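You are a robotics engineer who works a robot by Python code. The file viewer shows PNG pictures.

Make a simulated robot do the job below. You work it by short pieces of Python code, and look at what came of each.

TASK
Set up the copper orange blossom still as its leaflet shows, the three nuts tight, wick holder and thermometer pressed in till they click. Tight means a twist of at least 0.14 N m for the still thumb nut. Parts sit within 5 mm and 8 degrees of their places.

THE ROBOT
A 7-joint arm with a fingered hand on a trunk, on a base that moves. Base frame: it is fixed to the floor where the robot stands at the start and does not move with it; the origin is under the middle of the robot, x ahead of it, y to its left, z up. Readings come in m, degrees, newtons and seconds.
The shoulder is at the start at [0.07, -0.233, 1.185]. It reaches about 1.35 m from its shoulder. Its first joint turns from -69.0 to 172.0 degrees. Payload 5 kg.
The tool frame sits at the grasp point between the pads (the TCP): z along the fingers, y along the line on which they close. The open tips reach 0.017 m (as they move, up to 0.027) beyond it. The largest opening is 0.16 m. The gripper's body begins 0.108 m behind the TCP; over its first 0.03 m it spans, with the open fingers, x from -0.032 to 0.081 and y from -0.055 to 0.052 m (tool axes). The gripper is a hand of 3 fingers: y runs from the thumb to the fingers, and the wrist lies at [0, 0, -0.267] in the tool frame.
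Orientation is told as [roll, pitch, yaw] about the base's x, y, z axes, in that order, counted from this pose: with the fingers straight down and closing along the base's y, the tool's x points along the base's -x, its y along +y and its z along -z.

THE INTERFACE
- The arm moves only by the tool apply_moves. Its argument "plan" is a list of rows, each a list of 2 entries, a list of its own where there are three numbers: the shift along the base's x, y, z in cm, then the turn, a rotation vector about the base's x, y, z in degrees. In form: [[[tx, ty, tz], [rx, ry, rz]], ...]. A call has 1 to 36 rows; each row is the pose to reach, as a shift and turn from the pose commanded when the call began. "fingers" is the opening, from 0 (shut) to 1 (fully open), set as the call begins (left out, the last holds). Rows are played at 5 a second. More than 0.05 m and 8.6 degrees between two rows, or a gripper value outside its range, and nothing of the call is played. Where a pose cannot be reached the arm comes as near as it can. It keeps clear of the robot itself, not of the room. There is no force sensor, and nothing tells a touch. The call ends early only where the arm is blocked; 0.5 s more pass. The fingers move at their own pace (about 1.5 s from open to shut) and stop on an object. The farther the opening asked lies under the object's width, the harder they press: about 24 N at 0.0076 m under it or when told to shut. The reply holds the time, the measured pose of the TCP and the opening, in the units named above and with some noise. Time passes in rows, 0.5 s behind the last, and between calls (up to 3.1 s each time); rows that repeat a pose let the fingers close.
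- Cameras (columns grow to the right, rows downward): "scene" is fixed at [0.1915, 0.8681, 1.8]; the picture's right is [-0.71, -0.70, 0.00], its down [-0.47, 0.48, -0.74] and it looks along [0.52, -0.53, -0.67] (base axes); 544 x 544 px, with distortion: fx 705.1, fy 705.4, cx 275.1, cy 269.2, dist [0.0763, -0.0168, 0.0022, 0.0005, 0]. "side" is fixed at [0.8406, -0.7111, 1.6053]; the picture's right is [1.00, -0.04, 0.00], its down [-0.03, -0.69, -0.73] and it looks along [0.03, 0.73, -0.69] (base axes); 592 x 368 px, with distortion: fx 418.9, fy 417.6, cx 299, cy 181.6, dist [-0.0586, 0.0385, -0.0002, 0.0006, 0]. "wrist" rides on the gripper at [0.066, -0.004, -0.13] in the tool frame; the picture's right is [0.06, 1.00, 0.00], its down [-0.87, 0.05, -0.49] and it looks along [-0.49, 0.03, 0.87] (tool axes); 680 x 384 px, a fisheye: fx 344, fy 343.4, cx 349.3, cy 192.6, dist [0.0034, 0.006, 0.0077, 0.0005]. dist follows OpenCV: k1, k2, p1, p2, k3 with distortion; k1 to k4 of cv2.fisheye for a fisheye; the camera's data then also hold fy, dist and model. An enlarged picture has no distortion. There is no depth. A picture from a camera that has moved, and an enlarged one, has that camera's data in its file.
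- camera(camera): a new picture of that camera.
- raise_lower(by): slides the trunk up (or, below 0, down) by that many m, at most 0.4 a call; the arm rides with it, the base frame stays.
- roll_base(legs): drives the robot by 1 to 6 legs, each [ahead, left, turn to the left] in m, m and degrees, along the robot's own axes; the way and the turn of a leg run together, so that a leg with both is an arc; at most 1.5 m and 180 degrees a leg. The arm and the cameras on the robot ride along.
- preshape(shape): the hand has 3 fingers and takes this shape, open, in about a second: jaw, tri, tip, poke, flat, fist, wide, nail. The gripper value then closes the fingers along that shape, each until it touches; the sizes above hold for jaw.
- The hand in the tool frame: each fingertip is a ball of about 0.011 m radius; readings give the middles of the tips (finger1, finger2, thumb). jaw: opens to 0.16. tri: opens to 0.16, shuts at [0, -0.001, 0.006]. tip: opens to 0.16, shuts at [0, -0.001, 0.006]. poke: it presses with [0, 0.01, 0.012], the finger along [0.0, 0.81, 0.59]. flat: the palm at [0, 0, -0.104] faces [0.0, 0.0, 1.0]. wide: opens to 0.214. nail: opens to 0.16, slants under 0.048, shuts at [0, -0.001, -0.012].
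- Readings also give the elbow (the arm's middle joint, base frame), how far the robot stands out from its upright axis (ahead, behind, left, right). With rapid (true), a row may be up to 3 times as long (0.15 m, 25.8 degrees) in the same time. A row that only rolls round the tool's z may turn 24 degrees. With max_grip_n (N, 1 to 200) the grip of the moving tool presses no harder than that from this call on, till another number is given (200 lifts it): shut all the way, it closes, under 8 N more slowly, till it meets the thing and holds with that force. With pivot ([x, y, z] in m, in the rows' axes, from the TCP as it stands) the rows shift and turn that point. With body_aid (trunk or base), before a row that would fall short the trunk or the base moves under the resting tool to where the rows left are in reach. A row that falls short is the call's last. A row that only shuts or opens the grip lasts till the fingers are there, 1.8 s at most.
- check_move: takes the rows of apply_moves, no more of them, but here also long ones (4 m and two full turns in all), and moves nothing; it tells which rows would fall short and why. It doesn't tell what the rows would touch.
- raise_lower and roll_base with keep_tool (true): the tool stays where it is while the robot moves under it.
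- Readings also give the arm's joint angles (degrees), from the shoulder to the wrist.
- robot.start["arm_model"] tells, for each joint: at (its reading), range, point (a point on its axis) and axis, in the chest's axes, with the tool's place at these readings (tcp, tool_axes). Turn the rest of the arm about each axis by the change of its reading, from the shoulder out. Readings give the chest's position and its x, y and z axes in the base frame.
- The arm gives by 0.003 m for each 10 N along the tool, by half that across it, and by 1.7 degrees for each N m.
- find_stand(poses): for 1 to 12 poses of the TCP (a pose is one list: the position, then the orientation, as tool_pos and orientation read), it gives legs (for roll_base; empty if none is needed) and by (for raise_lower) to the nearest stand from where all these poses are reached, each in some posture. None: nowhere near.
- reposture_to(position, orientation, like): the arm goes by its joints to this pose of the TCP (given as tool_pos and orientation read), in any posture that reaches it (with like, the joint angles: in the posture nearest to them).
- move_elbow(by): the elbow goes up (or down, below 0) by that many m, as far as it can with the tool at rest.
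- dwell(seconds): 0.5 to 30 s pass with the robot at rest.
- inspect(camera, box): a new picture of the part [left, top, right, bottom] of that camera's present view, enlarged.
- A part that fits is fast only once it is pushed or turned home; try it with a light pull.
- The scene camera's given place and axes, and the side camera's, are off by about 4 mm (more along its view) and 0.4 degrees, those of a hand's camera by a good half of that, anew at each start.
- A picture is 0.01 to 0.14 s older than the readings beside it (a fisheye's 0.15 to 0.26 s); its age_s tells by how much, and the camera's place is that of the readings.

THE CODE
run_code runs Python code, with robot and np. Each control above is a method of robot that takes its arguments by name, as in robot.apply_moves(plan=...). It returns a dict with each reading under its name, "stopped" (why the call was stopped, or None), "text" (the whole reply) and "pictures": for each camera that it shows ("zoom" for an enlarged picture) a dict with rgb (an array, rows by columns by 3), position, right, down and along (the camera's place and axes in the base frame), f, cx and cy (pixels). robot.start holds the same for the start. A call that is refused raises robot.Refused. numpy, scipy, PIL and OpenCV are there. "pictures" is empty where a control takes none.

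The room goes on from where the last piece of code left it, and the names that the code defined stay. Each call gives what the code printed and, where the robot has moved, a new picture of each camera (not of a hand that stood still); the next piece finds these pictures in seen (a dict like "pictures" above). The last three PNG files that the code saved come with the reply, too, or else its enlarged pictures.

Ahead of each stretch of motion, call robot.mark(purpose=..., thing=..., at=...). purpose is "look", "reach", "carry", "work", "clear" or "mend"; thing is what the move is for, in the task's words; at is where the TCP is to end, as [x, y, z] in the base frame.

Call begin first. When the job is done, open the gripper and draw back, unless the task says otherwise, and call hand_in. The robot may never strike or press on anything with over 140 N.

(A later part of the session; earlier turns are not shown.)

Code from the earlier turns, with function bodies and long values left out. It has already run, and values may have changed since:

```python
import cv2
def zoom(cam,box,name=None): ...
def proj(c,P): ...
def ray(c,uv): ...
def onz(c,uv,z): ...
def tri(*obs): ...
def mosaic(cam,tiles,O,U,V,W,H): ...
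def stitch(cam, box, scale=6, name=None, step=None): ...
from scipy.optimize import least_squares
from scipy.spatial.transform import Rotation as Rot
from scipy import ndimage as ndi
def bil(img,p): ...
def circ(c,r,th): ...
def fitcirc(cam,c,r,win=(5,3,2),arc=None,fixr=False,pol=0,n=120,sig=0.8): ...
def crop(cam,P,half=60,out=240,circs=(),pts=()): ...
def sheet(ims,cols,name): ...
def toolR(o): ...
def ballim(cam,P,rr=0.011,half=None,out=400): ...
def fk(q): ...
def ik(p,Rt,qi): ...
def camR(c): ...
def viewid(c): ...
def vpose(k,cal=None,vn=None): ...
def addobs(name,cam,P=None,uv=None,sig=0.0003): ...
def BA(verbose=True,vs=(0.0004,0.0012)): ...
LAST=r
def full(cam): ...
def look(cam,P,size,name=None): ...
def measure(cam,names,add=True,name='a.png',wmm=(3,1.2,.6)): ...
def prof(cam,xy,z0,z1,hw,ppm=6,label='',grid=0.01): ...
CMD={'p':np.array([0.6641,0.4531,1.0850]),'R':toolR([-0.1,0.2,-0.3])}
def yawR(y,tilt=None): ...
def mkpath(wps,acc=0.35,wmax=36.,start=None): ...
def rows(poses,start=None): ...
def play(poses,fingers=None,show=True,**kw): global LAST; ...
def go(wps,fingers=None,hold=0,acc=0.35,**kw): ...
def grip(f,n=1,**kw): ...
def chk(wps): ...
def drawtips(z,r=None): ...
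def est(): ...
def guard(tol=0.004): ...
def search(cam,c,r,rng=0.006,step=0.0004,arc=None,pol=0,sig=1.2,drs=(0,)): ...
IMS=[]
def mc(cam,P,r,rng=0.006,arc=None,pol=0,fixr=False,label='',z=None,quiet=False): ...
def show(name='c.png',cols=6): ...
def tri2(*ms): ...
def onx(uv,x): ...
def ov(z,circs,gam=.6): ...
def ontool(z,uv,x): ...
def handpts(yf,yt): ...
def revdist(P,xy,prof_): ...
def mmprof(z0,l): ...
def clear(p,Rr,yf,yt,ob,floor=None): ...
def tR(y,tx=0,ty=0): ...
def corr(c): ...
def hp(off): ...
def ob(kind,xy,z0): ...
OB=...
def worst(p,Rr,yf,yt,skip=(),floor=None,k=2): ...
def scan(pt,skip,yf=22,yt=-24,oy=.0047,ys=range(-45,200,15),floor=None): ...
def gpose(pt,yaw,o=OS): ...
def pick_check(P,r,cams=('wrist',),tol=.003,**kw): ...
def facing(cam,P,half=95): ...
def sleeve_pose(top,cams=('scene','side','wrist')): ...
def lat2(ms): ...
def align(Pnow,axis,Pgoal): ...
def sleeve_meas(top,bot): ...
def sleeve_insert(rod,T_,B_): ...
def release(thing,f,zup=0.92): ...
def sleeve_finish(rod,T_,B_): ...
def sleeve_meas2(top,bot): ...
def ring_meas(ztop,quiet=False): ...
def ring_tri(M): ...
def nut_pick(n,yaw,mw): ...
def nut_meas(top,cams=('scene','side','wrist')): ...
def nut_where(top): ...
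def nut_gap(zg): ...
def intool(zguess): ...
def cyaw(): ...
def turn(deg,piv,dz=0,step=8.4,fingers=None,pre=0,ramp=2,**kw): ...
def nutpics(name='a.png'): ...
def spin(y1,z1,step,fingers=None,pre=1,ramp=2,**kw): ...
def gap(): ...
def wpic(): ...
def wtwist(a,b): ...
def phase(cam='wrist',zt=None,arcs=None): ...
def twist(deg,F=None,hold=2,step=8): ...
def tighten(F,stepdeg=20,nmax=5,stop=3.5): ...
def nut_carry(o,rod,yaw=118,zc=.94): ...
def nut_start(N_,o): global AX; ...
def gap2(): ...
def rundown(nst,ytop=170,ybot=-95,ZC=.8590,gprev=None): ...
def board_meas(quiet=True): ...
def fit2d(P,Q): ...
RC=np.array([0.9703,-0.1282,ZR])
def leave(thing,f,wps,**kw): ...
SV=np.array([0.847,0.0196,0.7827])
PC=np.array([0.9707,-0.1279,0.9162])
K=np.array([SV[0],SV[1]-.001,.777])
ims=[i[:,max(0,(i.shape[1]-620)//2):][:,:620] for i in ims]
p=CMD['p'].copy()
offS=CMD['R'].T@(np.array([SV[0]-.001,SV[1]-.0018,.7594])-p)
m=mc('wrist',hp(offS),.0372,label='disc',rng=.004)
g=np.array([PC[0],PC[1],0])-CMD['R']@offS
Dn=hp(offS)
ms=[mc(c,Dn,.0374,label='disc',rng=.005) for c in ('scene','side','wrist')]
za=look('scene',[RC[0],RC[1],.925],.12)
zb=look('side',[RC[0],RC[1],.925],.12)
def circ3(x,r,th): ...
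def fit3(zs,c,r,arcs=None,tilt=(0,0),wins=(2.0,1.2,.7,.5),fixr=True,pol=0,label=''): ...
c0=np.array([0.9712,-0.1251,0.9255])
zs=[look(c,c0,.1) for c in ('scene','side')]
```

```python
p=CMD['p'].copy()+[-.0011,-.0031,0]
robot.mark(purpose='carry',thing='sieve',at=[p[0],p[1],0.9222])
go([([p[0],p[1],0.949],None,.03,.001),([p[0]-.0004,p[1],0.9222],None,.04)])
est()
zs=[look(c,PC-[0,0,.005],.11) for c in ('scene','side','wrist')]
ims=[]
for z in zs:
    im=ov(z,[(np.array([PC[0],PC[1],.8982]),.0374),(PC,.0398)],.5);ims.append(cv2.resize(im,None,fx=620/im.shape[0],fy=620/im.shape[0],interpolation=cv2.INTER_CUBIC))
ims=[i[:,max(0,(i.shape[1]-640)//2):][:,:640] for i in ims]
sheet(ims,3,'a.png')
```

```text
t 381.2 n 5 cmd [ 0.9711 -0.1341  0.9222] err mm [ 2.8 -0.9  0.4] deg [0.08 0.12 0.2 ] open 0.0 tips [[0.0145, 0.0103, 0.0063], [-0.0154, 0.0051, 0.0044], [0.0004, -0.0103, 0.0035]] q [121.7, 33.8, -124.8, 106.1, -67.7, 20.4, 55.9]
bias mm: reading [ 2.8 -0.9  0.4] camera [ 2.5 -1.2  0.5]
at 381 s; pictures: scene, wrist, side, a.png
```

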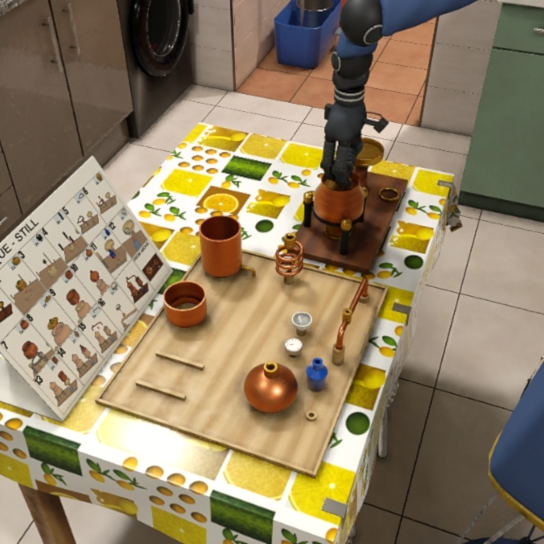

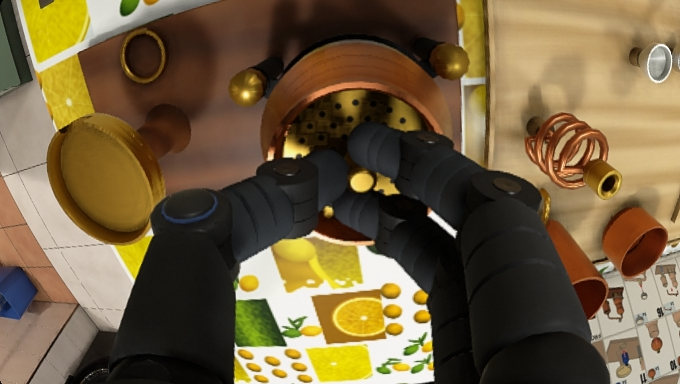

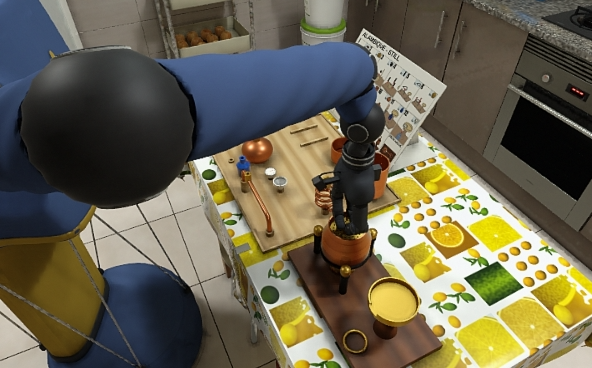

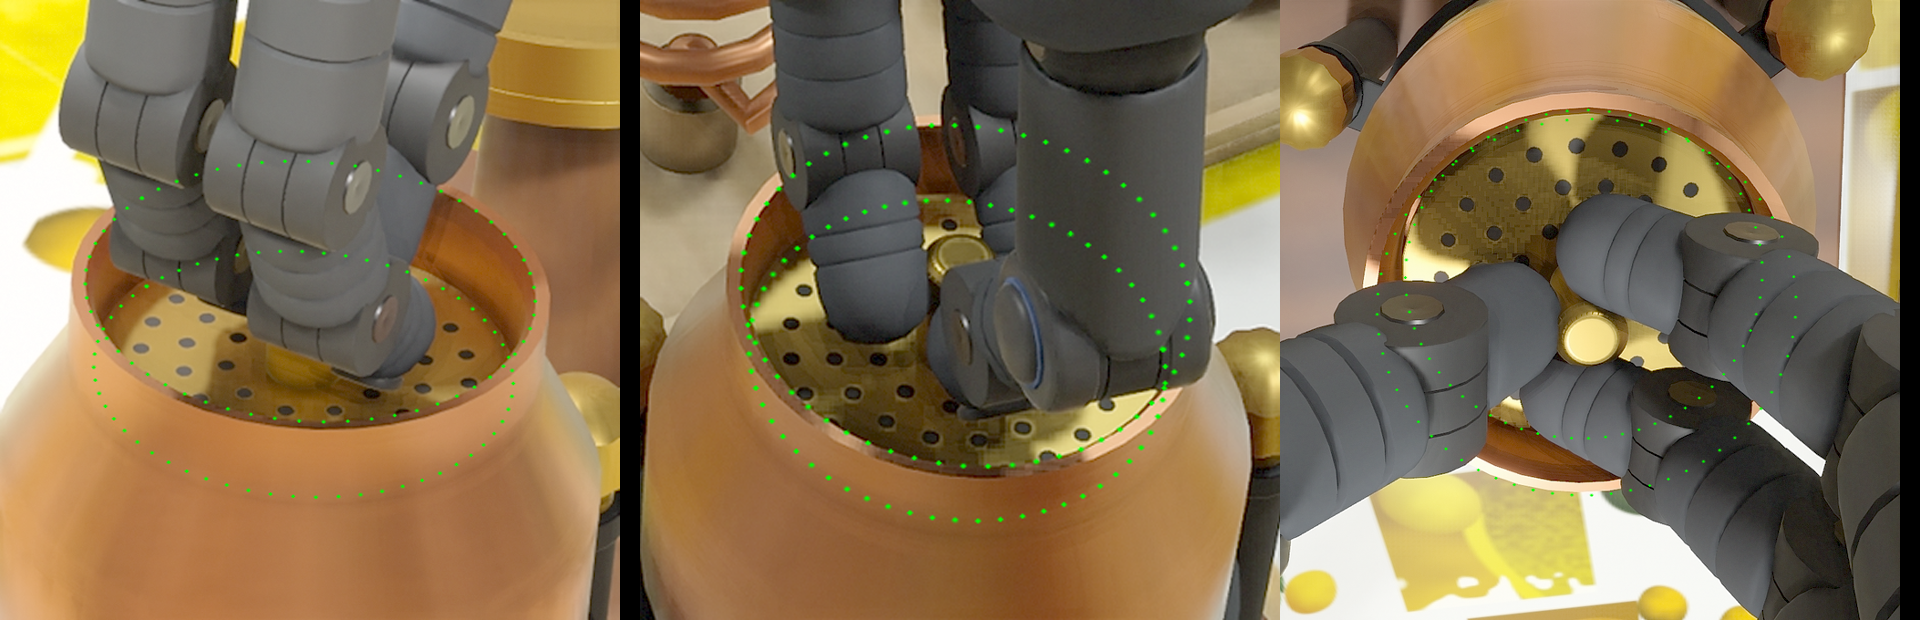

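```python
COL=np.array([1.023,0.2755,0.8127])
ms=[mc(c,COL,.0425,label='col',rng=.003) for c in ('scene','side')];print(tri2(*ms),lat2(ms))
HEL=np.array([0.7543,0.3018,0.8427])
ms=[mc(c,HEL,.0119,label='hel',rng=.003) for c in ('scene','side')];print(tri2(*ms),lat2(ms))
show()
print('column');scan([COL[0],COL[1],.797],('column',),yf=66,yt=-68,oy=0,ys=range(-45,100,15))
print('helmet');scan([HEL[0],HEL[1],.836],('helmet',),yf=30,yt=-32,ys=range(-45,100,15))
print('bottle');scan([.716,.221,.814],('bottle','helmet'),yf=26,yt=-28,ys=range(-45,200,15))
print('bseat');scan([.9725,-.3233,.8277],(),yf=26,yt=-28,ys=range(-90,200,15))
za=look('scene',[COL[0],COL[1],.785],.13);zb=look('side',[COL[0],COL[1],.785],.13);zc=look('scene',[HEL[0],HEL[1],.8],.13);zd=look('side',[HEL[0],HEL[1],.8],.13)
f=lambda z:(255*(z['rgb']/255.)**.6).astype(np.uint8)
def row(zs,H=480,gam=.6,name='a.png',ims=None):
    ims=ims or [(255*(z['rgb']/255.)**gam).astype(np.uint8) for z in zs]
    ims=[cv2.resize(i,None,fx=H/i.shape[0],fy=H/i.shape[0],interpolation=cv2.INTER_CUBIC) for i in ims]
    sheet([i[:,max(0,(i.shape[1]-H)//2):][:,:H] for i in ims],min(len(ims),1950//H),name)
row([za,zb,zc,zd])
```

```text
scene col d mm [-0.63  0.52] r 42.46 res 0.03
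side col d mm [-0.42 -0.14] r 42.49 res 0.05
(array([1.02266446, 0.27580453, 0.81234621]), array([0., 0.])) [1.02266198 0.27581018]
scene hel d mm [-0.39 -0.4 ] r 11.8 res 0.09
side hel d mm [-1.27  2.35] r 11.48 res 0.18
(array([0.75314391, 0.30223408, 0.84409658]), array([0.06, 0.06])) [0.75320679 0.30210311]
column
-45 [('cooler', 82.8), ('coil', 121.5)]
-30 [('cooler', 62.6), ('coil', 112.4)]
-15 [('cooler', 43.1), ('coil', 110.9)]
0 [('cooler', 27.2), ('coil', 117.4)]
15 [('cooler', 18.7), ('coil', 130.5)]
30 [('cooler', 20.6), ('coil', 148.2)]
45 [('cooler', 32.1), ('helmet', 149.4)]
60 [('cooler', 49.6), ('helmet', 140.3)]
75 [('cooler', 69.8), ('helmet', 137.7)]
90 [('cooler', 89.1), ('helmet', 138.2)]
helmet
-45 [('bottle', 38.1), ('thermo', 86.6)]
-30 [('bottle', 35.2), ('thermo', 77.3)]
-15 [('bottle', 36.0), ('thermo', 69.5)]
0 [('bottle', 40.1), ('thermo', 64.4)]
15 [('bottle', 46.8), ('thermo', 62.6)]
30 [('bottle', 55.2), ('thermo', 62.6)]
45 [('thermo', 64.7), ('bottle', 64.8)]
60 [('bottle', 62.0), ('thermo', 70.2)]
75 [('bottle', 54.7), ('thermo', 78.2)]
90 [('bottle', 48.7), ('thermo', 87.6)]
bottle
-45 [('pipe0', 36.4), ('thermo', 38.9)]
-30 [('pipe0', 24.1), ('pipe1', 32.9)]
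-15 [('pipe0', 10.5), ('pipe1', 19.2)]
0 [('pipe0', 0.1), ('pipe1', 9.3)]
15 [('pipe0', 0.7), ('pipe1', 8.3)]
30 [('pipe0', 11.8), ('pipe1', 17.1)]
45 [('pipe0', 25.3), ('pipe1', 30.5)]
60 [('thermo', 30.4), ('pipe0', 37.5)]
75 [('thermo', 30.4), ('pipe0', 47.2)]
90 [('thermo', 30.5), ('pipe0', 44.2)]
105 [('thermo', 34.6), ('pipe0', 37.7)]
120 [('pipe0', 31.9), ('thermo', 41.6)]
135 [('pipe0', 22.9), ('pipe1', 32.9)]
150 [('pipe0', 12.8), ('pipe1', 22.5)]
165 [('pipe0', 6.2), ('pipe1', 15.9)]
180 [('pipe0', 8.4), ('pipe1', 16.8)]
195 [('pipe0', 7.8), ('pipe1', 17.7)]
bseat
-90 [('stand', -17.8), ('rodR', 91.5)]
-75 [('stand', -17.8), ('rodR', 85.1)]
-60 [('stand', -17.7), ('rodR', 74.7)]
-45 [('stand', -17.8), ('rodR', 64.0)]
-30 [('stand', -17.4), ('rodR', 55.3)]
-15 [('stand', -16.6), ('rodR', 51.1)]
0 [('stand', -3.8), ('rodR', 52.4)]
15 [('stand', 8.1), ('rodR', 51.3)]
30 [('stand', 20.0), ('rodR', 51.9)]
45 [('stand', 12.5), ('rodR', 57.8)]
60 [('stand', -1.6), ('rodR', 67.4)]
75 [('stand', -16.6), ('rodR', 78.5)]
90 [('stand', -19.7), ('rodR', 87.4)]
105 [('stand', -20.6), ('rodR', 93.7)]
120 [('stand', -20.6), ('rodR', 87.8)]
135 [('stand', -19.8), ('rodR', 73.8)]
150 [('stand', -18.2), ('rodR', 58.0)]
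165 [('stand', -3.0), ('rodR', 45.0)]
180 [('stand', 11.0), ('rodR', 38.0)]
195 [('stand', 21.2), ('rodR', 39.5)]
at 381 s; pictures: c.png, a.png
```

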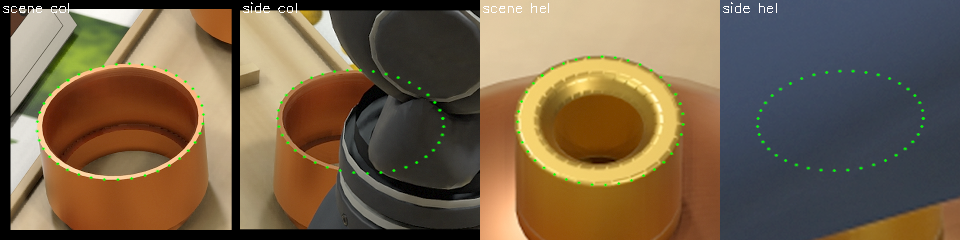

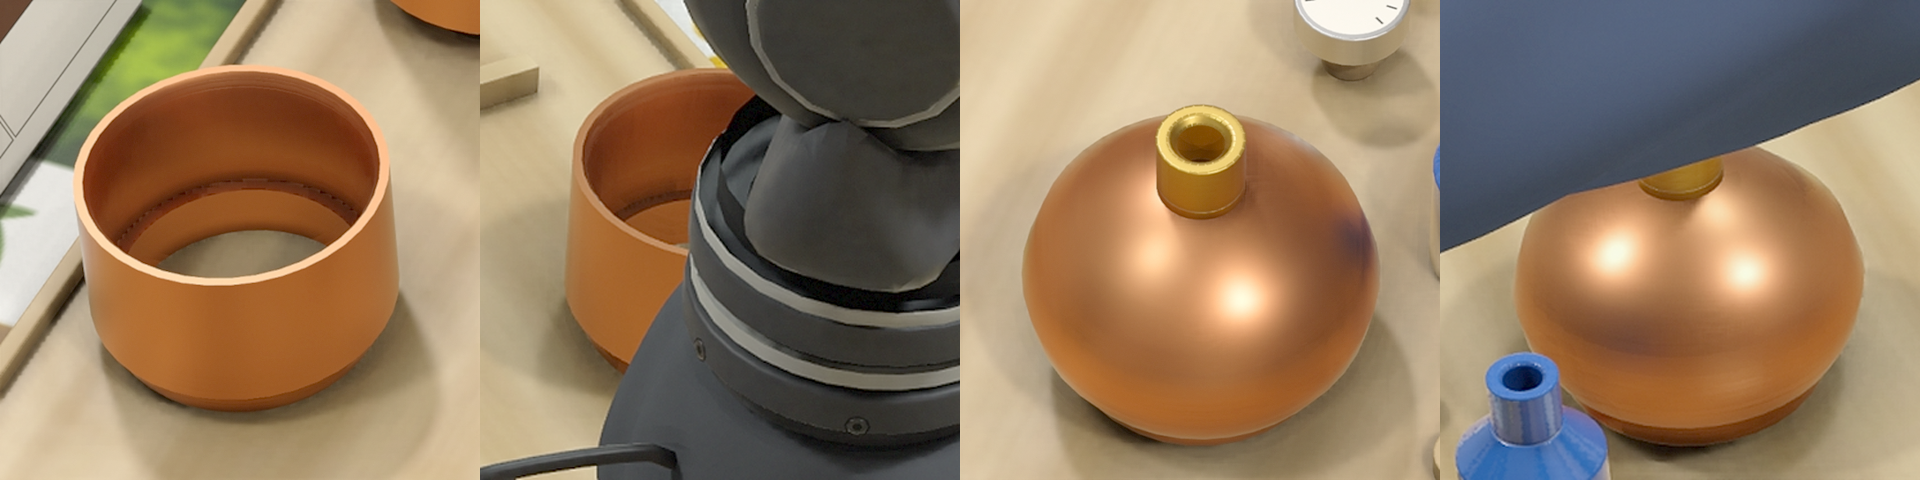

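```python
p=CMD['p'].copy();fy=CMD['R'][:,1]
release('sieve',.10,0.96)
q=p+fy*.0012
go([([q[0],q[1],0.924],None,.03,.001),([q[0],q[1],0.955],None,.12)])
COL=np.array([1.0227,0.2758,0.8124]);YC=40
robot.mark(purpose='reach',thing='column',at=[COL[0],COL[1],0.8025])
go([([0.995,0.08,0.955],28,.25,.08),([COL[0],COL[1]-.001,0.93],YC,.25,.04),([COL[0],COL[1]-.001,0.845],None,.14)],fingers=.67,max_grip_n=16)
est()
ms=[mc(c,COL,.0425,label='col',rng=.004) for c in ('scene','side','wrist')]
ms=[mc(c,PC,.0398,label='pot in',rng=.002) for c in ('scene','side')];print(tri2(*ms),lat2(ms))
Kn=np.array([PC[0],PC[1],.9216])
ms=[mc(c,Kn,.005,label='knob top',rng=.003) for c in ('scene','side')];print(tri2(*ms),lat2(ms))
show()
zs=[look(c,PC-[0,0,.005],.11) for c in ('scene','side')]
row(None,700,ims=[ov(z,[(np.array([PC[0],PC[1],.8982]),.0374),(PC,.0398)],.5) for z in zs])
```

```text
t 382.4 n 1 cmd [ 0.9711 -0.1341  0.9222] err mm [ 1.9 -0.9  0.5] deg [0.2  0.04 0.3 ] open 0.0155 tips [[0.014, 0.0184, 0.007], [-0.015, 0.0183, 0.006], [-0.0003, -0.0199, 0.0043]] q [121.7, 33.9, -124.8, 106.2, -67.6, 20.2, 56.0]
t 383.7 n 4 cmd [ 0.9708 -0.1329  0.955 ] err mm [ 1.6 -0.8 -0.5] deg [0.2  0.04 0.3 ] open 0.015 tips [[0.0148, 0.0198, 0.0054], [-0.015, 0.0183, 0.006], [-0.0003, -0.0199, 0.0043]] q [123.6, 33.9, -123.5, 105.8, -69.7, 22.5, 55.3]
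t 387.3 n 15 cmd [1.0227 0.2748 0.845 ] err mm [ 1.5  0.  -0.1] deg [ 0.   0.  -0.1] open 0.104 tips [[0.015, 0.0638, 0.0065], [-0.0153, 0.0641, 0.0057], [-0.0004, -0.0654, 0.0056]] q [110.3, -5.2, -120.7, 77.4, -62.0, 26.3, 43.5]
bias mm: reading [ 1.5  0.  -0.1] camera [ 3.3  0.4 -1.2]
scene col d mm [-0.1   0.15] r 42.4 res 0.04
side col d mm [-0.06  0.14] r 42.36 res 0.06
wrist col d mm [-0.87 -1.05] r 42.75 res 0.03
scene pot in d mm [-0.34  0.54] r 39.82 res 0.05
side pot in d mm [-0.37  0.65] r 39.86 res 0.05
(array([ 0.97031819, -0.12729828,  0.91625482]), array([0., 0.])) [ 0.97031884 -0.1273015 ]
scene knob top d mm [ 1.28 -1.23] r 5.37 res 0.07
side knob top d mm [0.06 3.24] r 4.85 res 0.09
(array([ 0.97020049, -0.12665795,  0.92379975]), array([0.14, 0.14])) [ 0.97025491 -0.12692736]
at 387 s; pictures: scene, wrist, side, c.png, a.png
```

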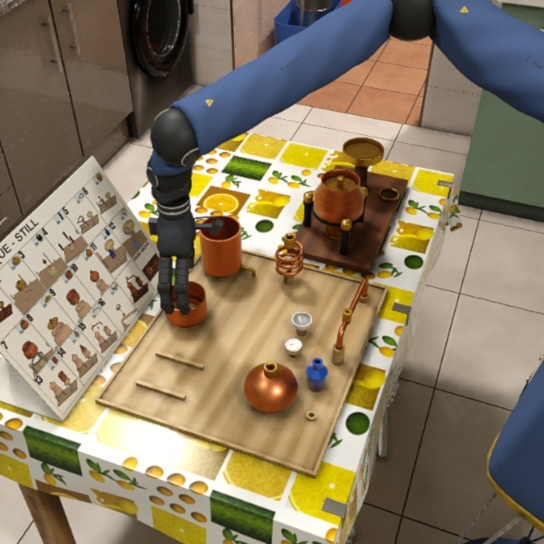

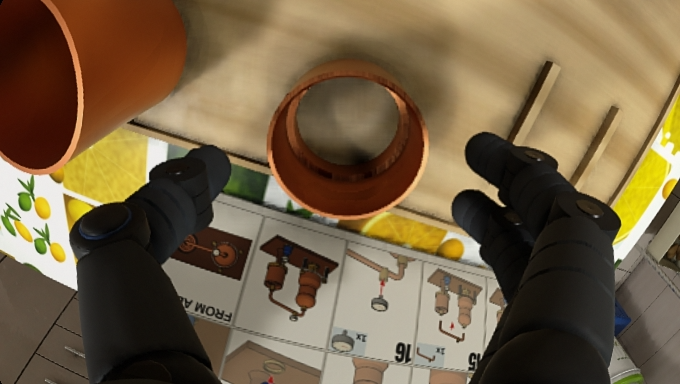

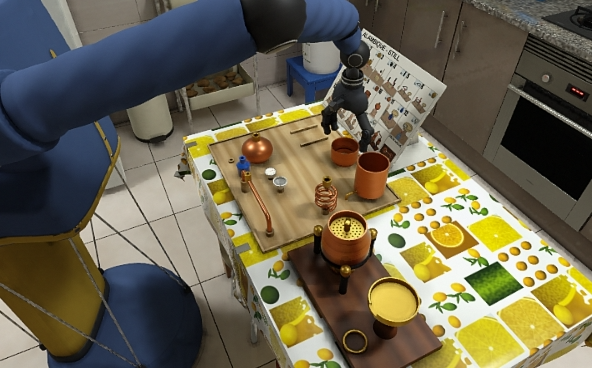

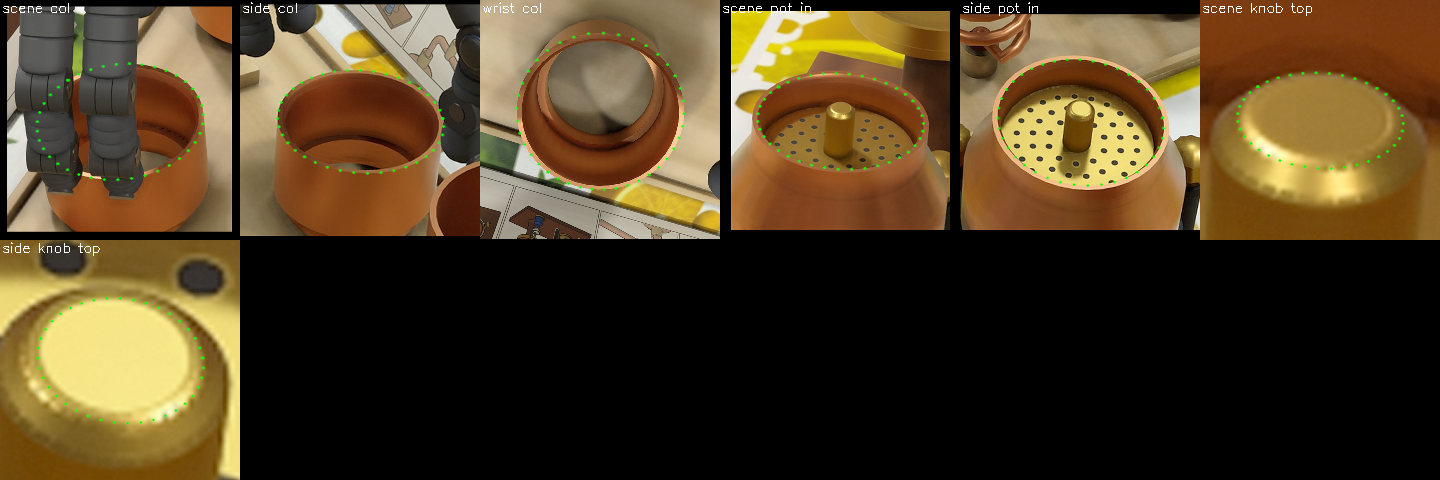

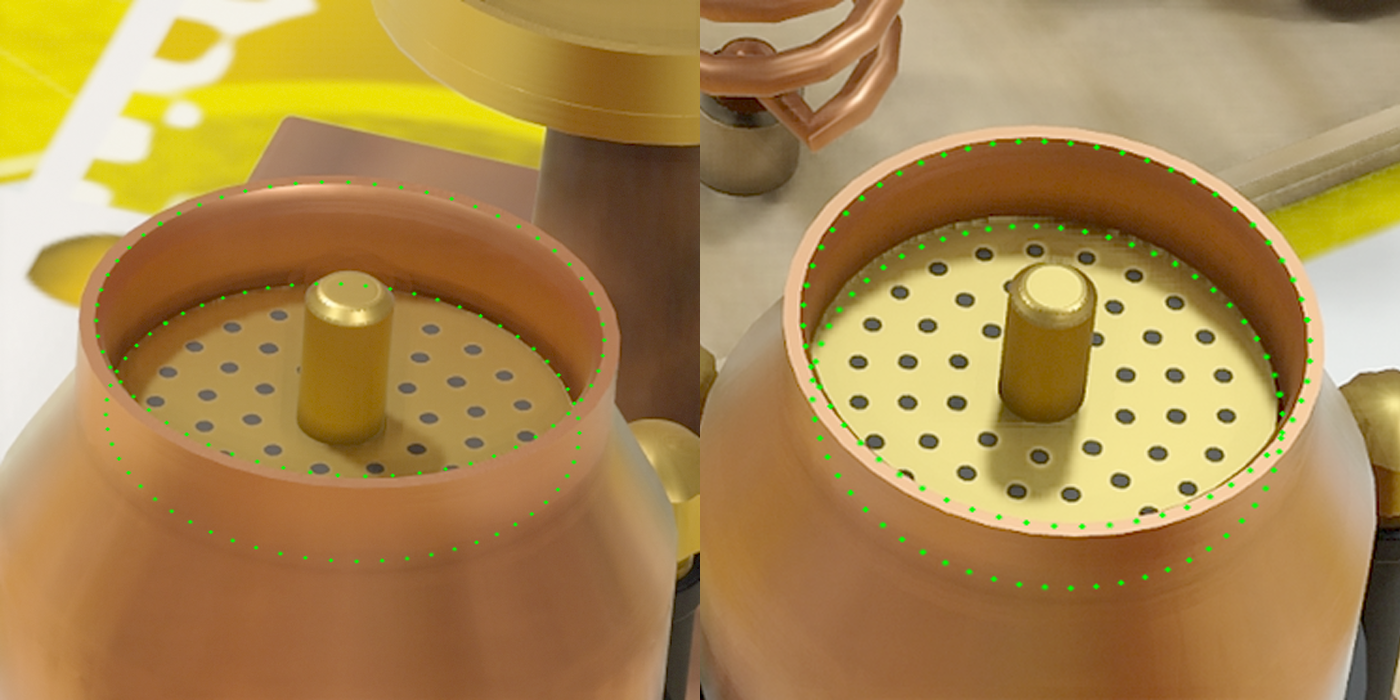

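```python
PC=np.array([0.9703,-0.1273,0.9162])
z1=zoom('wrist',[150,195,350,340]);z2=zoom('wrist',[330,230,500,384])
sheet([cv2.resize(z['rgb'][::-1,::-1],None,fx=2.2,fy=2.2,interpolation=cv2.INTER_CUBIC)[:,280:1230] for z in (z2,z1)],2,'b.png')
g=np.array([COL[0]-.0012,COL[1]-.001,0.8035])
robot.mark(purpose='reach',thing='column',at=g.tolist())
go([(g,None,.08)])
guard()
pick_check(np.array([g[0],g[1],COL[2]]),.0425)
grip(0,max_grip_n=16)
est()
ms=[mc(c,COL,.0425,label='col',rng=.004) for c in ('scene','side','wrist')];print(tri2(*ms[:2]))
show()
```

```text
t 388.4 n 4 cmd [1.0215 0.2748 0.8035] err mm [ 1.9 -1.   0.7] deg [ 0.   0.  -0.1] open 0.104 tips [[0.015, 0.0638, 0.0065], [-0.0153, 0.0641, 0.0057], [-0.0004, -0.0654, 0.0056]] q [107.4, -5.4, -121.5, 76.9, -61.0, 23.9, 43.5]
wrist check d mm [-0.55  1.23] r 42.24 res 0.04
t 390.4 n 1 cmd [1.0215 0.2748 0.8035] err mm [ 2.1 -0.8  1.2] deg [ 0.   0.  -0.1] open 0.0757 tips [[0.0157, 0.0466, 0.0062], [-0.0144, 0.0467, 0.0054], [0.0006, -0.0515, 0.0055]] q [107.4, -5.4, -121.5, 76.9, -61.0, 23.9, 43.5]
bias mm: reading [ 2.1 -0.8  1.2] camera [ 2.5 -1.2  0.8]
scene col d mm [ 1.22 -1.76] r 42.35 res 0.04
side col d mm [ 1.35 -1.63] r 42.39 res 0.06
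wrist col d mm [-0.81 -1.85] r 42.34 res 0.04
(array([1.02397928, 0.27406198, 0.81243732]), array([0.07, 0.07]))
at 390 s; pictures: scene, wrist, side, b.png, c.png
```

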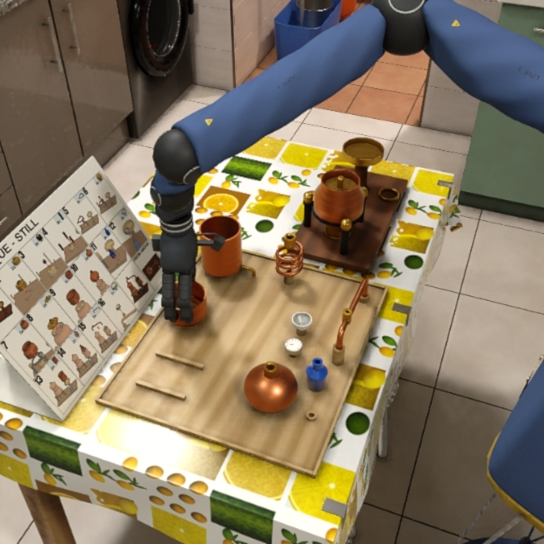

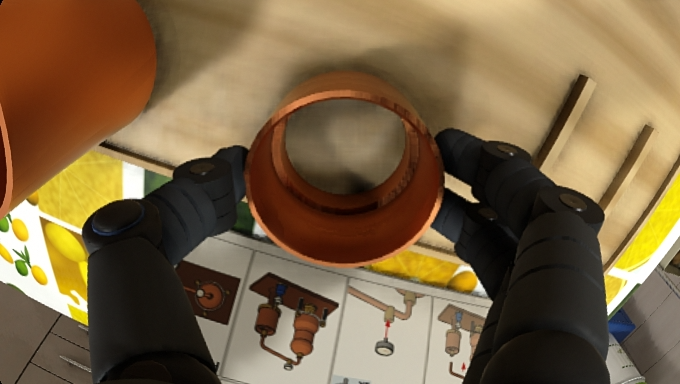

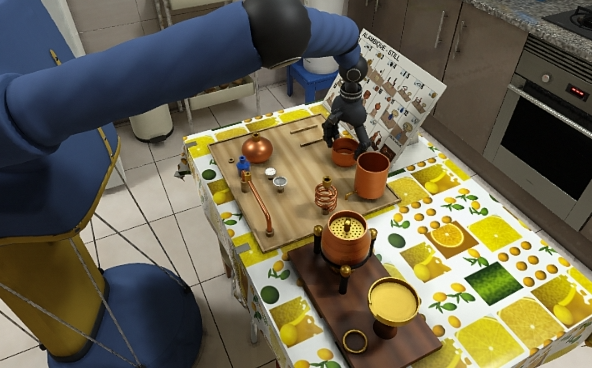

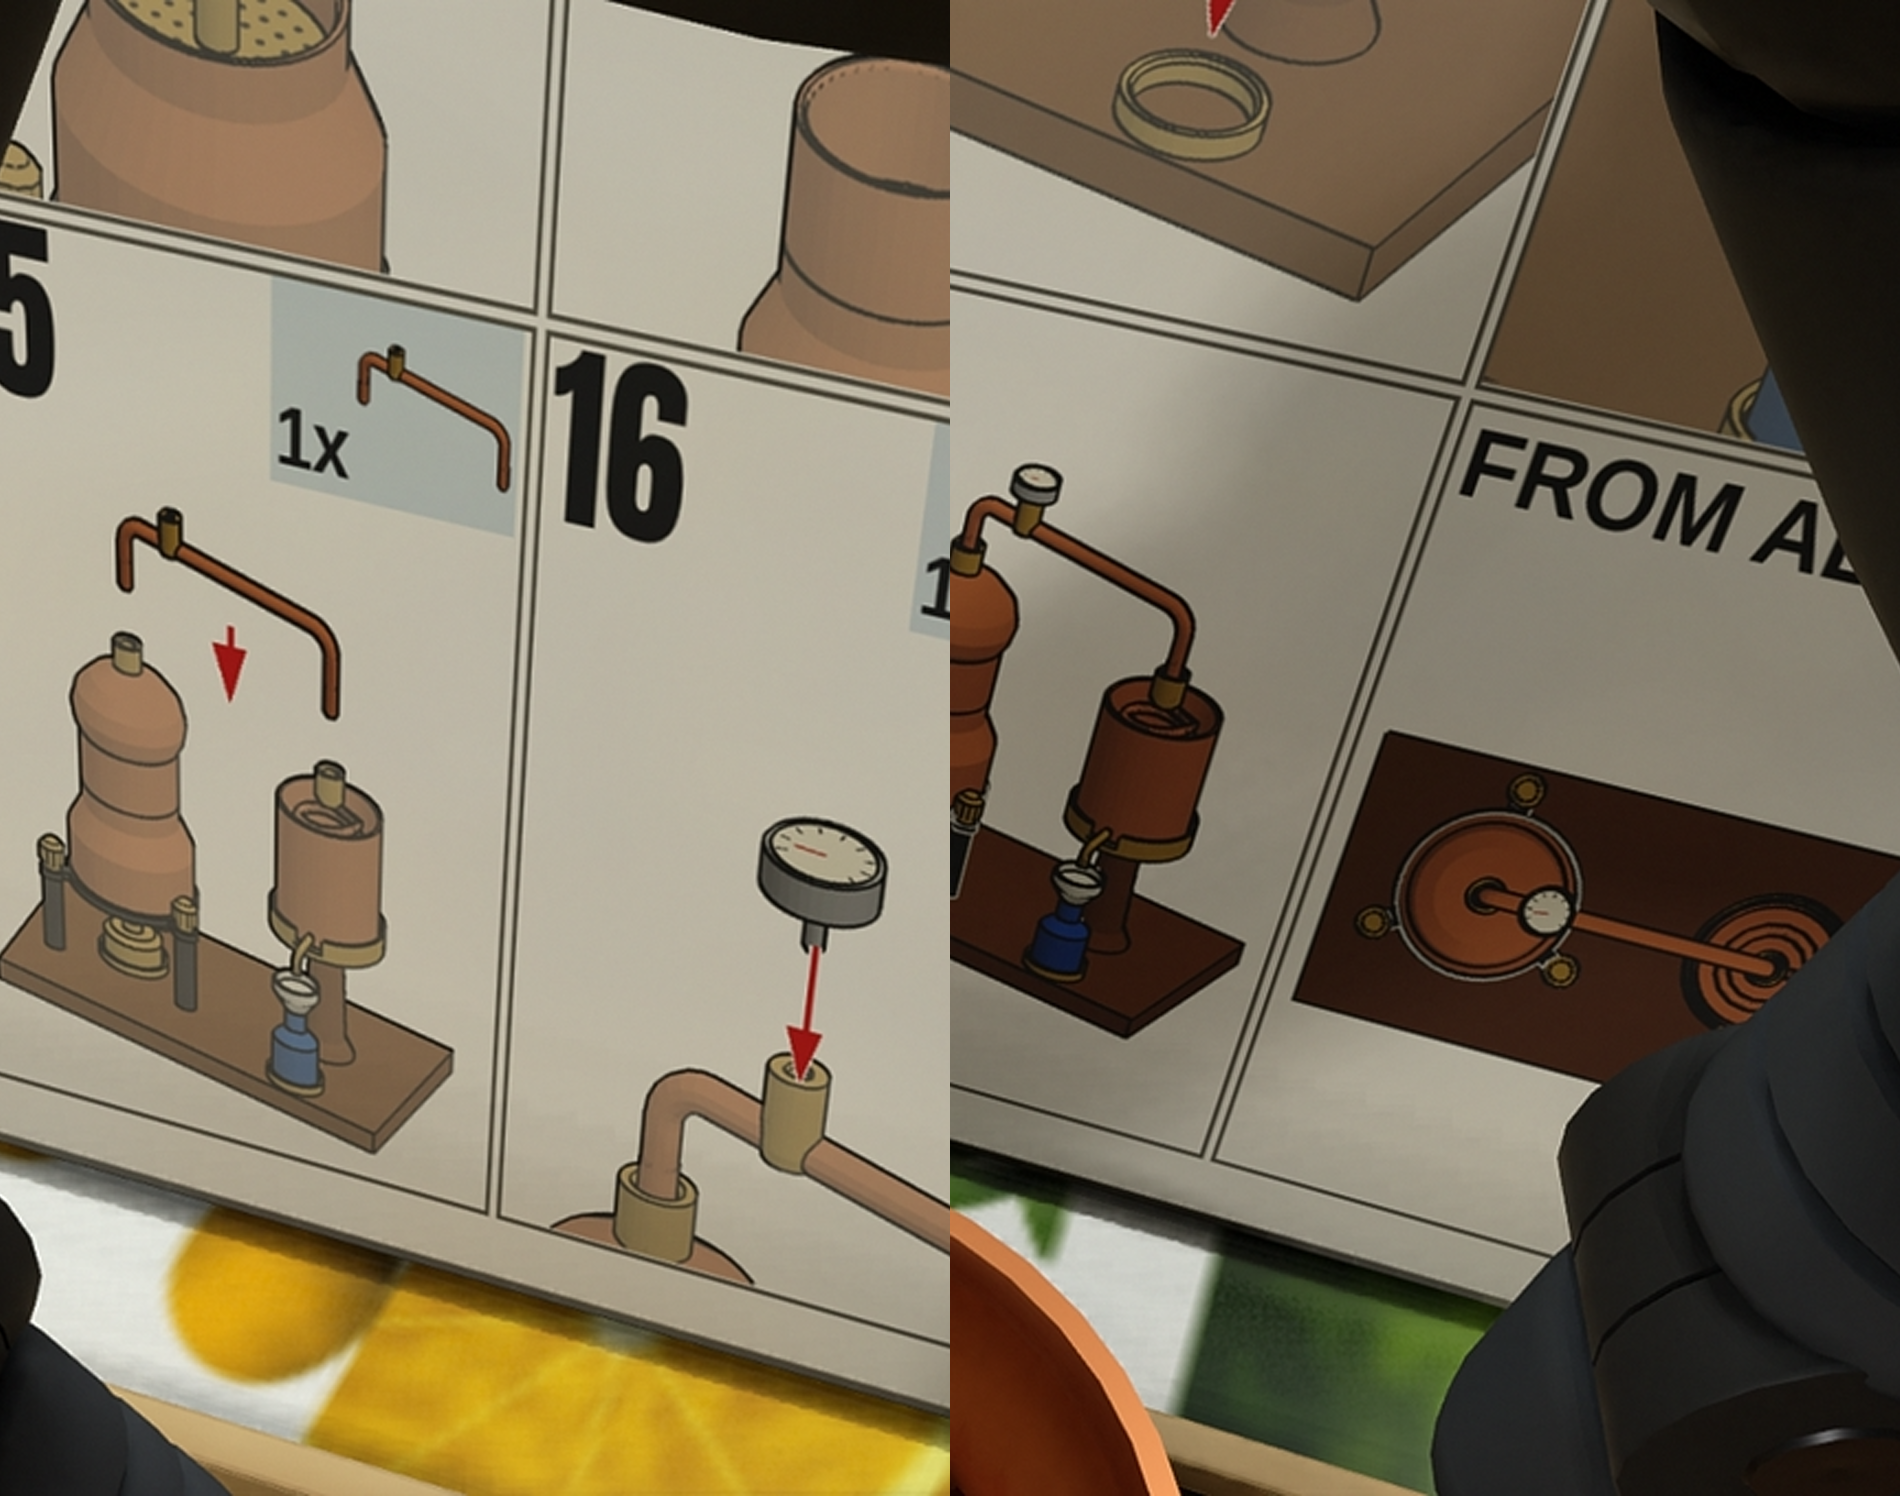

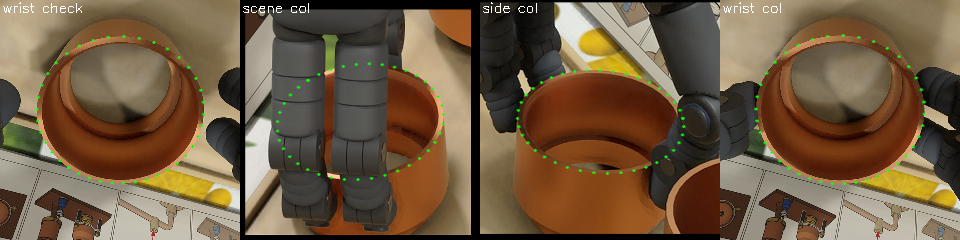

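```python
OB.pop('column')
p=CMD['p'].copy()
g=np.array([PC[0]-.0012,PC[1]+.0012])
robot.mark(purpose='carry',thing='column',at=[g[0],g[1],0.952])
go([([p[0],p[1],0.995],None,.17,.06),([g[0],g[1],0.995],None,.22,.015),([g[0],g[1],0.971],None,.07)])
est()
Cn=np.array([PC[0],PC[1],0.971+.0085])
ms=[mc(c,Cn,.0424,label='col',rng=.005) for c in ('scene','side','wrist')];ct,_=tri2(*ms[:2]);print(ct,_,lat2(ms[:2]))
show()
zs=[look(c,ct-[0,0,.035],.13) for c in ('scene','side')]
row(zs,800)
```

```text
t 394.9 n 20 cmd [ 0.9691 -0.1261  0.971 ] err mm [ 1.2 -0.6  1.8] deg [ 0.   0.  -0.1] open 0.0756 tips [[0.0157, 0.0466, 0.0062], [-0.0144, 0.0467, 0.0054], [0.0006, -0.0515, 0.0055]] q [127.1, 32.1, -127.0, 106.2, -66.8, 25.2, 29.0]
bias mm: reading [ 1.2 -0.6  1.8] camera [ 2.8 -1.3  2.1]
scene col d mm [0.45 0.44] r 42.28 res 0.03
side col d mm [0.55 0.55] r 42.54 res 0.05
wrist col d mm [-0.55  0.37] r 42.48 res 0.04
[ 0.97078722 -0.12682841  0.97953614] [0.06 0.06] [ 0.97080822 -0.12693209]
at 395 s; pictures: scene, wrist, side, c.png, a.png
```

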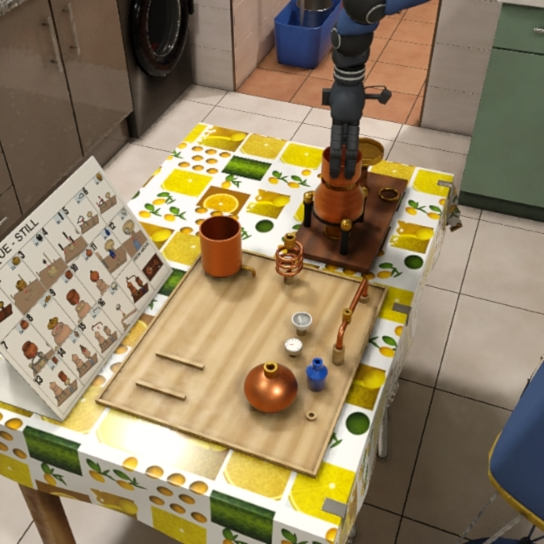

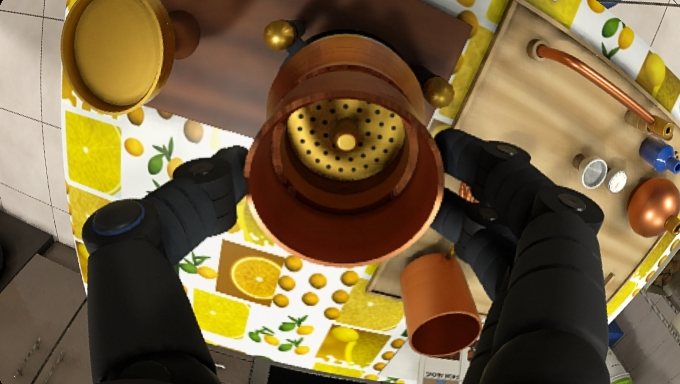

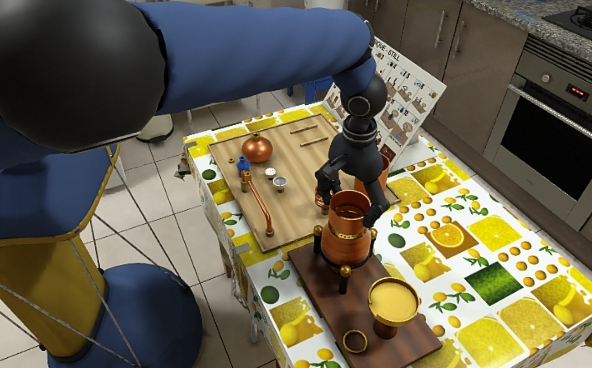

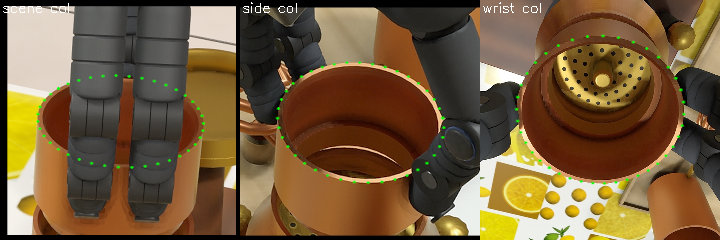

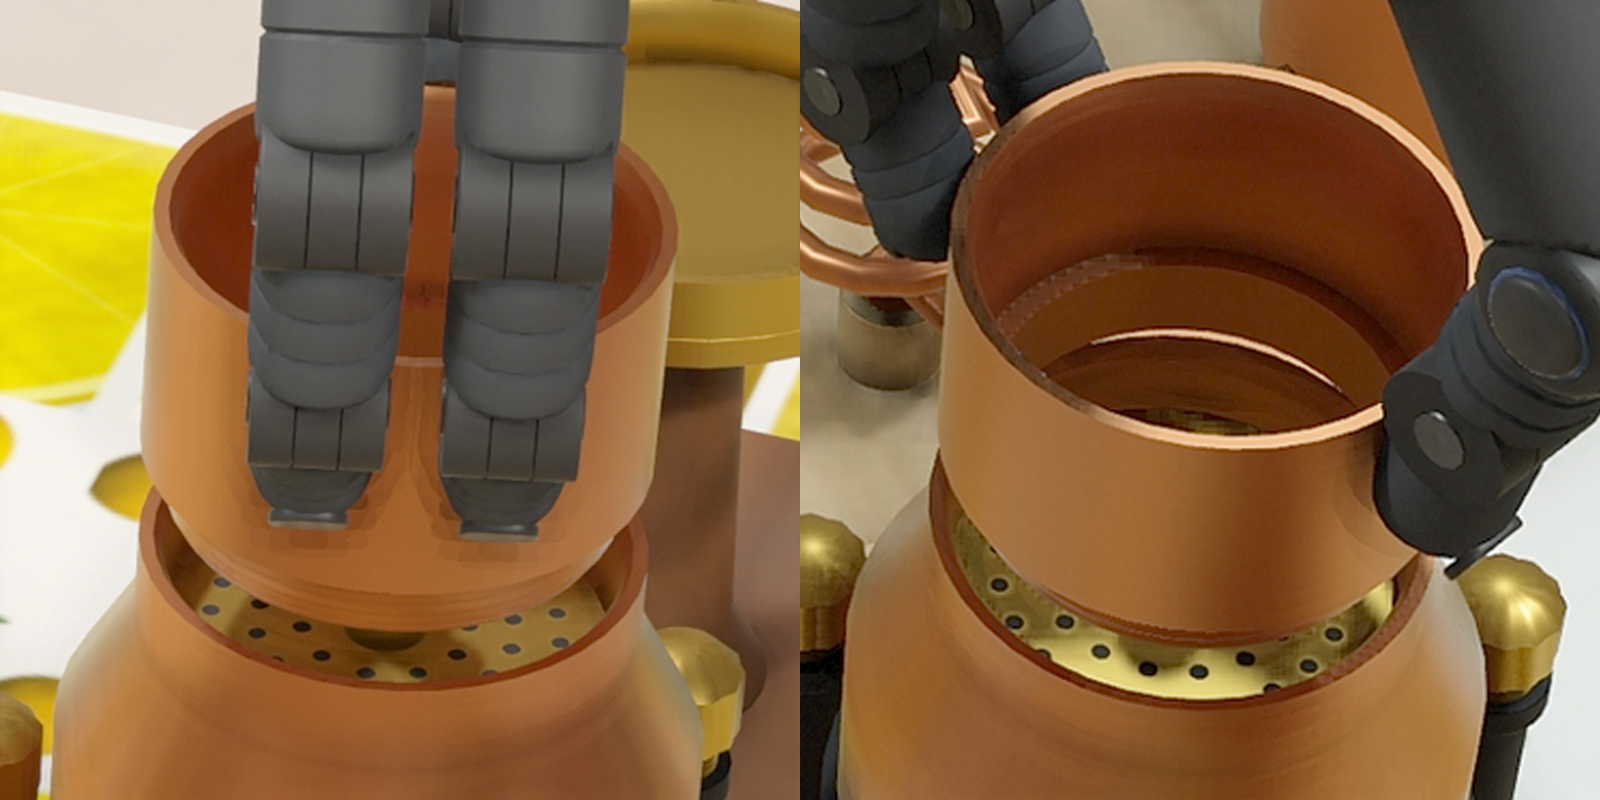

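```python
zs=[look(c,ct-[0,0,.025],.125) for c in ('scene','side')]+[look('wrist',ct,.11)]
c_,n_,r_=fit3(zs[:2],ct,.0424,wins=(1,.7,.5),label='top')
for h in (.040,.042,.044):
    cb,nb,rb=fit3(zs[:2],c_-n_*h,.0424,arcs=[facing('scene',ct,80),facing('side',ct,80)],wins=(1.2,.7,.5),label='step %g'%h)
IMS.clear()
row(None,900,ims=[ov(z,[(c_-n_*.042,.0424),(c_-n_*.056,.037),(c_-n_*.052,.039)],.5) for z in zs[:2]])
```

```text
top centre [ 0.9707 -0.1268  0.9795] normal [ 0.001 -0.005  1.   ] tilt deg 0.3 r 42.4 res 0.051
step 0.04 centre [ 0.9699 -0.1258  0.9385] normal [-0.037 -0.045  0.998] tilt deg 3.3 r 42.4 res 0.122
step 0.042 centre [ 0.9707 -0.1268  0.9355] normal [ 0.001 -0.001  1.   ] tilt deg 0.1 r 42.4 res 0.062
step 0.044 centre [ 0.9707 -0.1268  0.9355] normal [-0.    -0.002  1.   ] tilt deg 0.1 r 42.4 res 0.063
at 395 s; pictures: a.png
```

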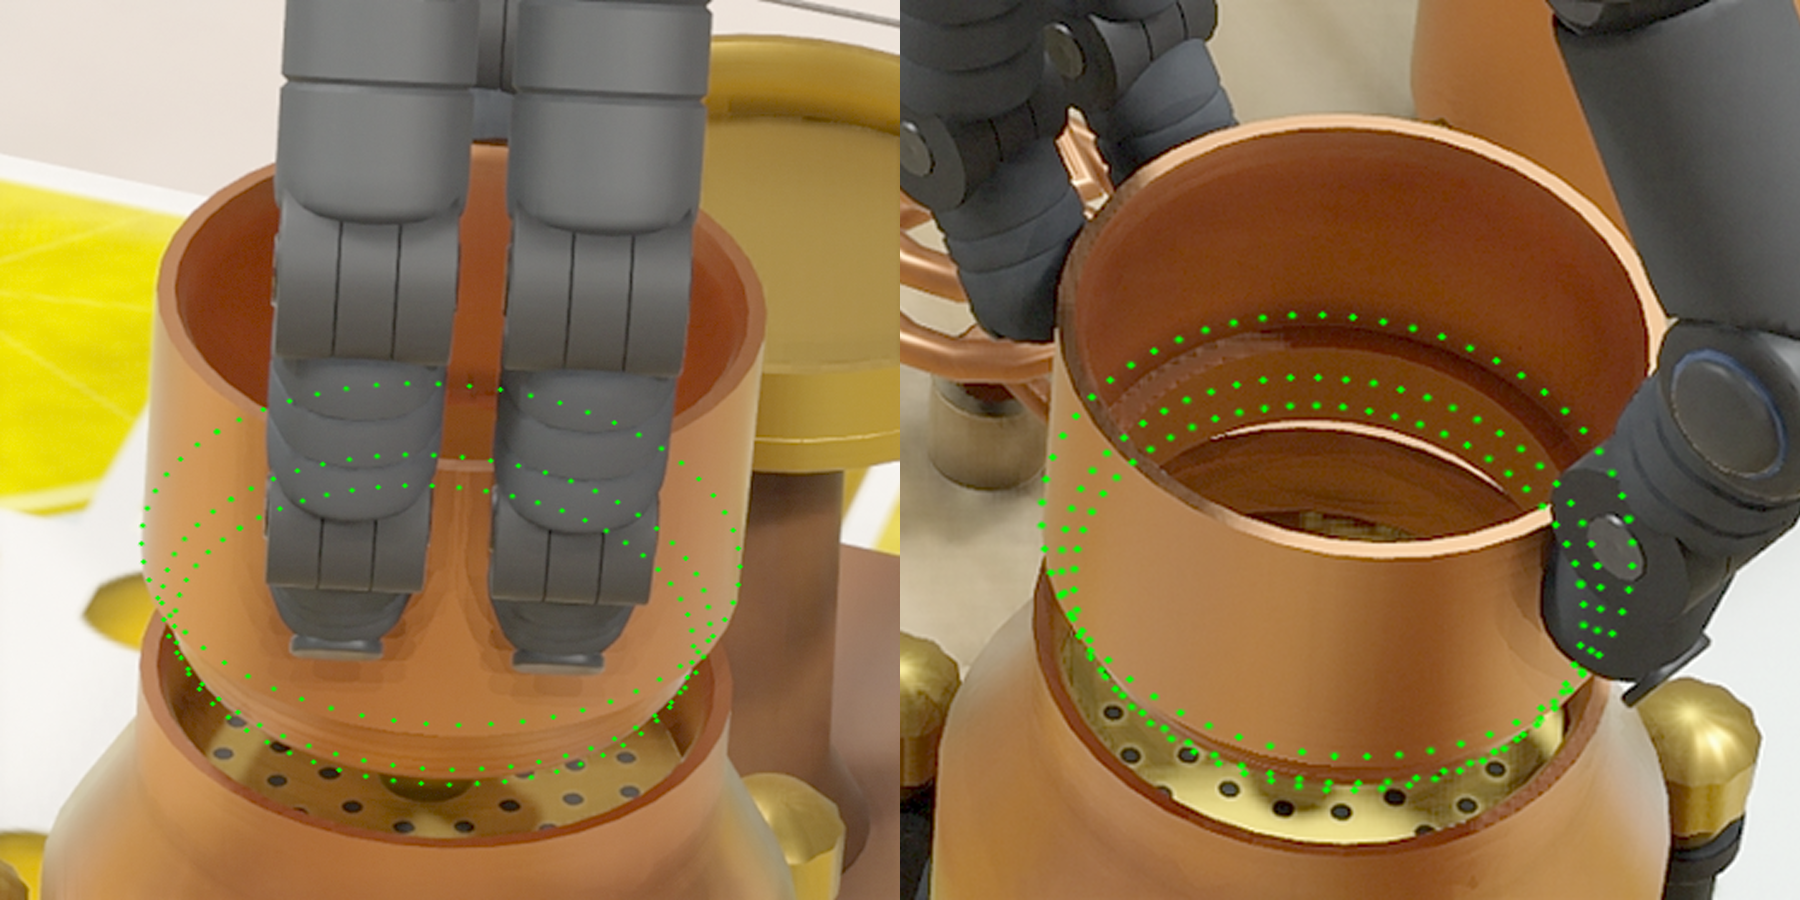

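```python
p=CMD['p'].copy()+[-.0007,-.0005,0]
robot.mark(purpose='carry',thing='column',at=[p[0],p[1],0.9503])
go([([p[0],p[1],0.966],None,.04,.002),([p[0],p[1],0.9503],None,.025)])
est()
Cn=np.array([PC[0],PC[1],0.9602])
ms=[mc(c,Cn,.0424,label='col',rng=.004) for c in ('scene','side')];ct,_=tri2(*ms[:2]);print(ct,_,lat2(ms[:2]))
IMS.clear()
zs=[look(c,ct-[0,0,.025],.125) for c in ('scene','side')]
c_,n_,r_=fit3(zs,ct,.0424,wins=(1,.7,.5),label='top');show()
```

```text
t 396.2 n 5 cmd [ 0.9684 -0.1266  0.9503] err mm [ 2.4 -0.6  2. ] deg [ 0.06 -0.08 -0.1 ] open 0.0757 tips [[0.0157, 0.0466, 0.0062], [-0.0144, 0.0467, 0.0054], [-0.0002, -0.0524, 0.0054]] q [125.5, 32.3, -127.0, 106.5, -66.0, 23.4, 29.3]
bias mm: reading [ 2.4 -0.6  2. ] camera [ 1.7 -1.1  1. ]
scene col d mm [-0.08  0.43] r 42.3 res 0.04
side col d mm [0.07 0.47] r 42.47 res 0.06
[ 0.97030422 -0.12688204  0.96020394] [0.07 0.07] [ 0.97033127 -0.1270156 ]
top centre [ 0.9702 -0.1268  0.9603] normal [ 0.003 -0.003  1.   ] tilt deg 0.3 r 42.4 res 0.066
at 396 s; pictures: scene, wrist, side, c.png
```

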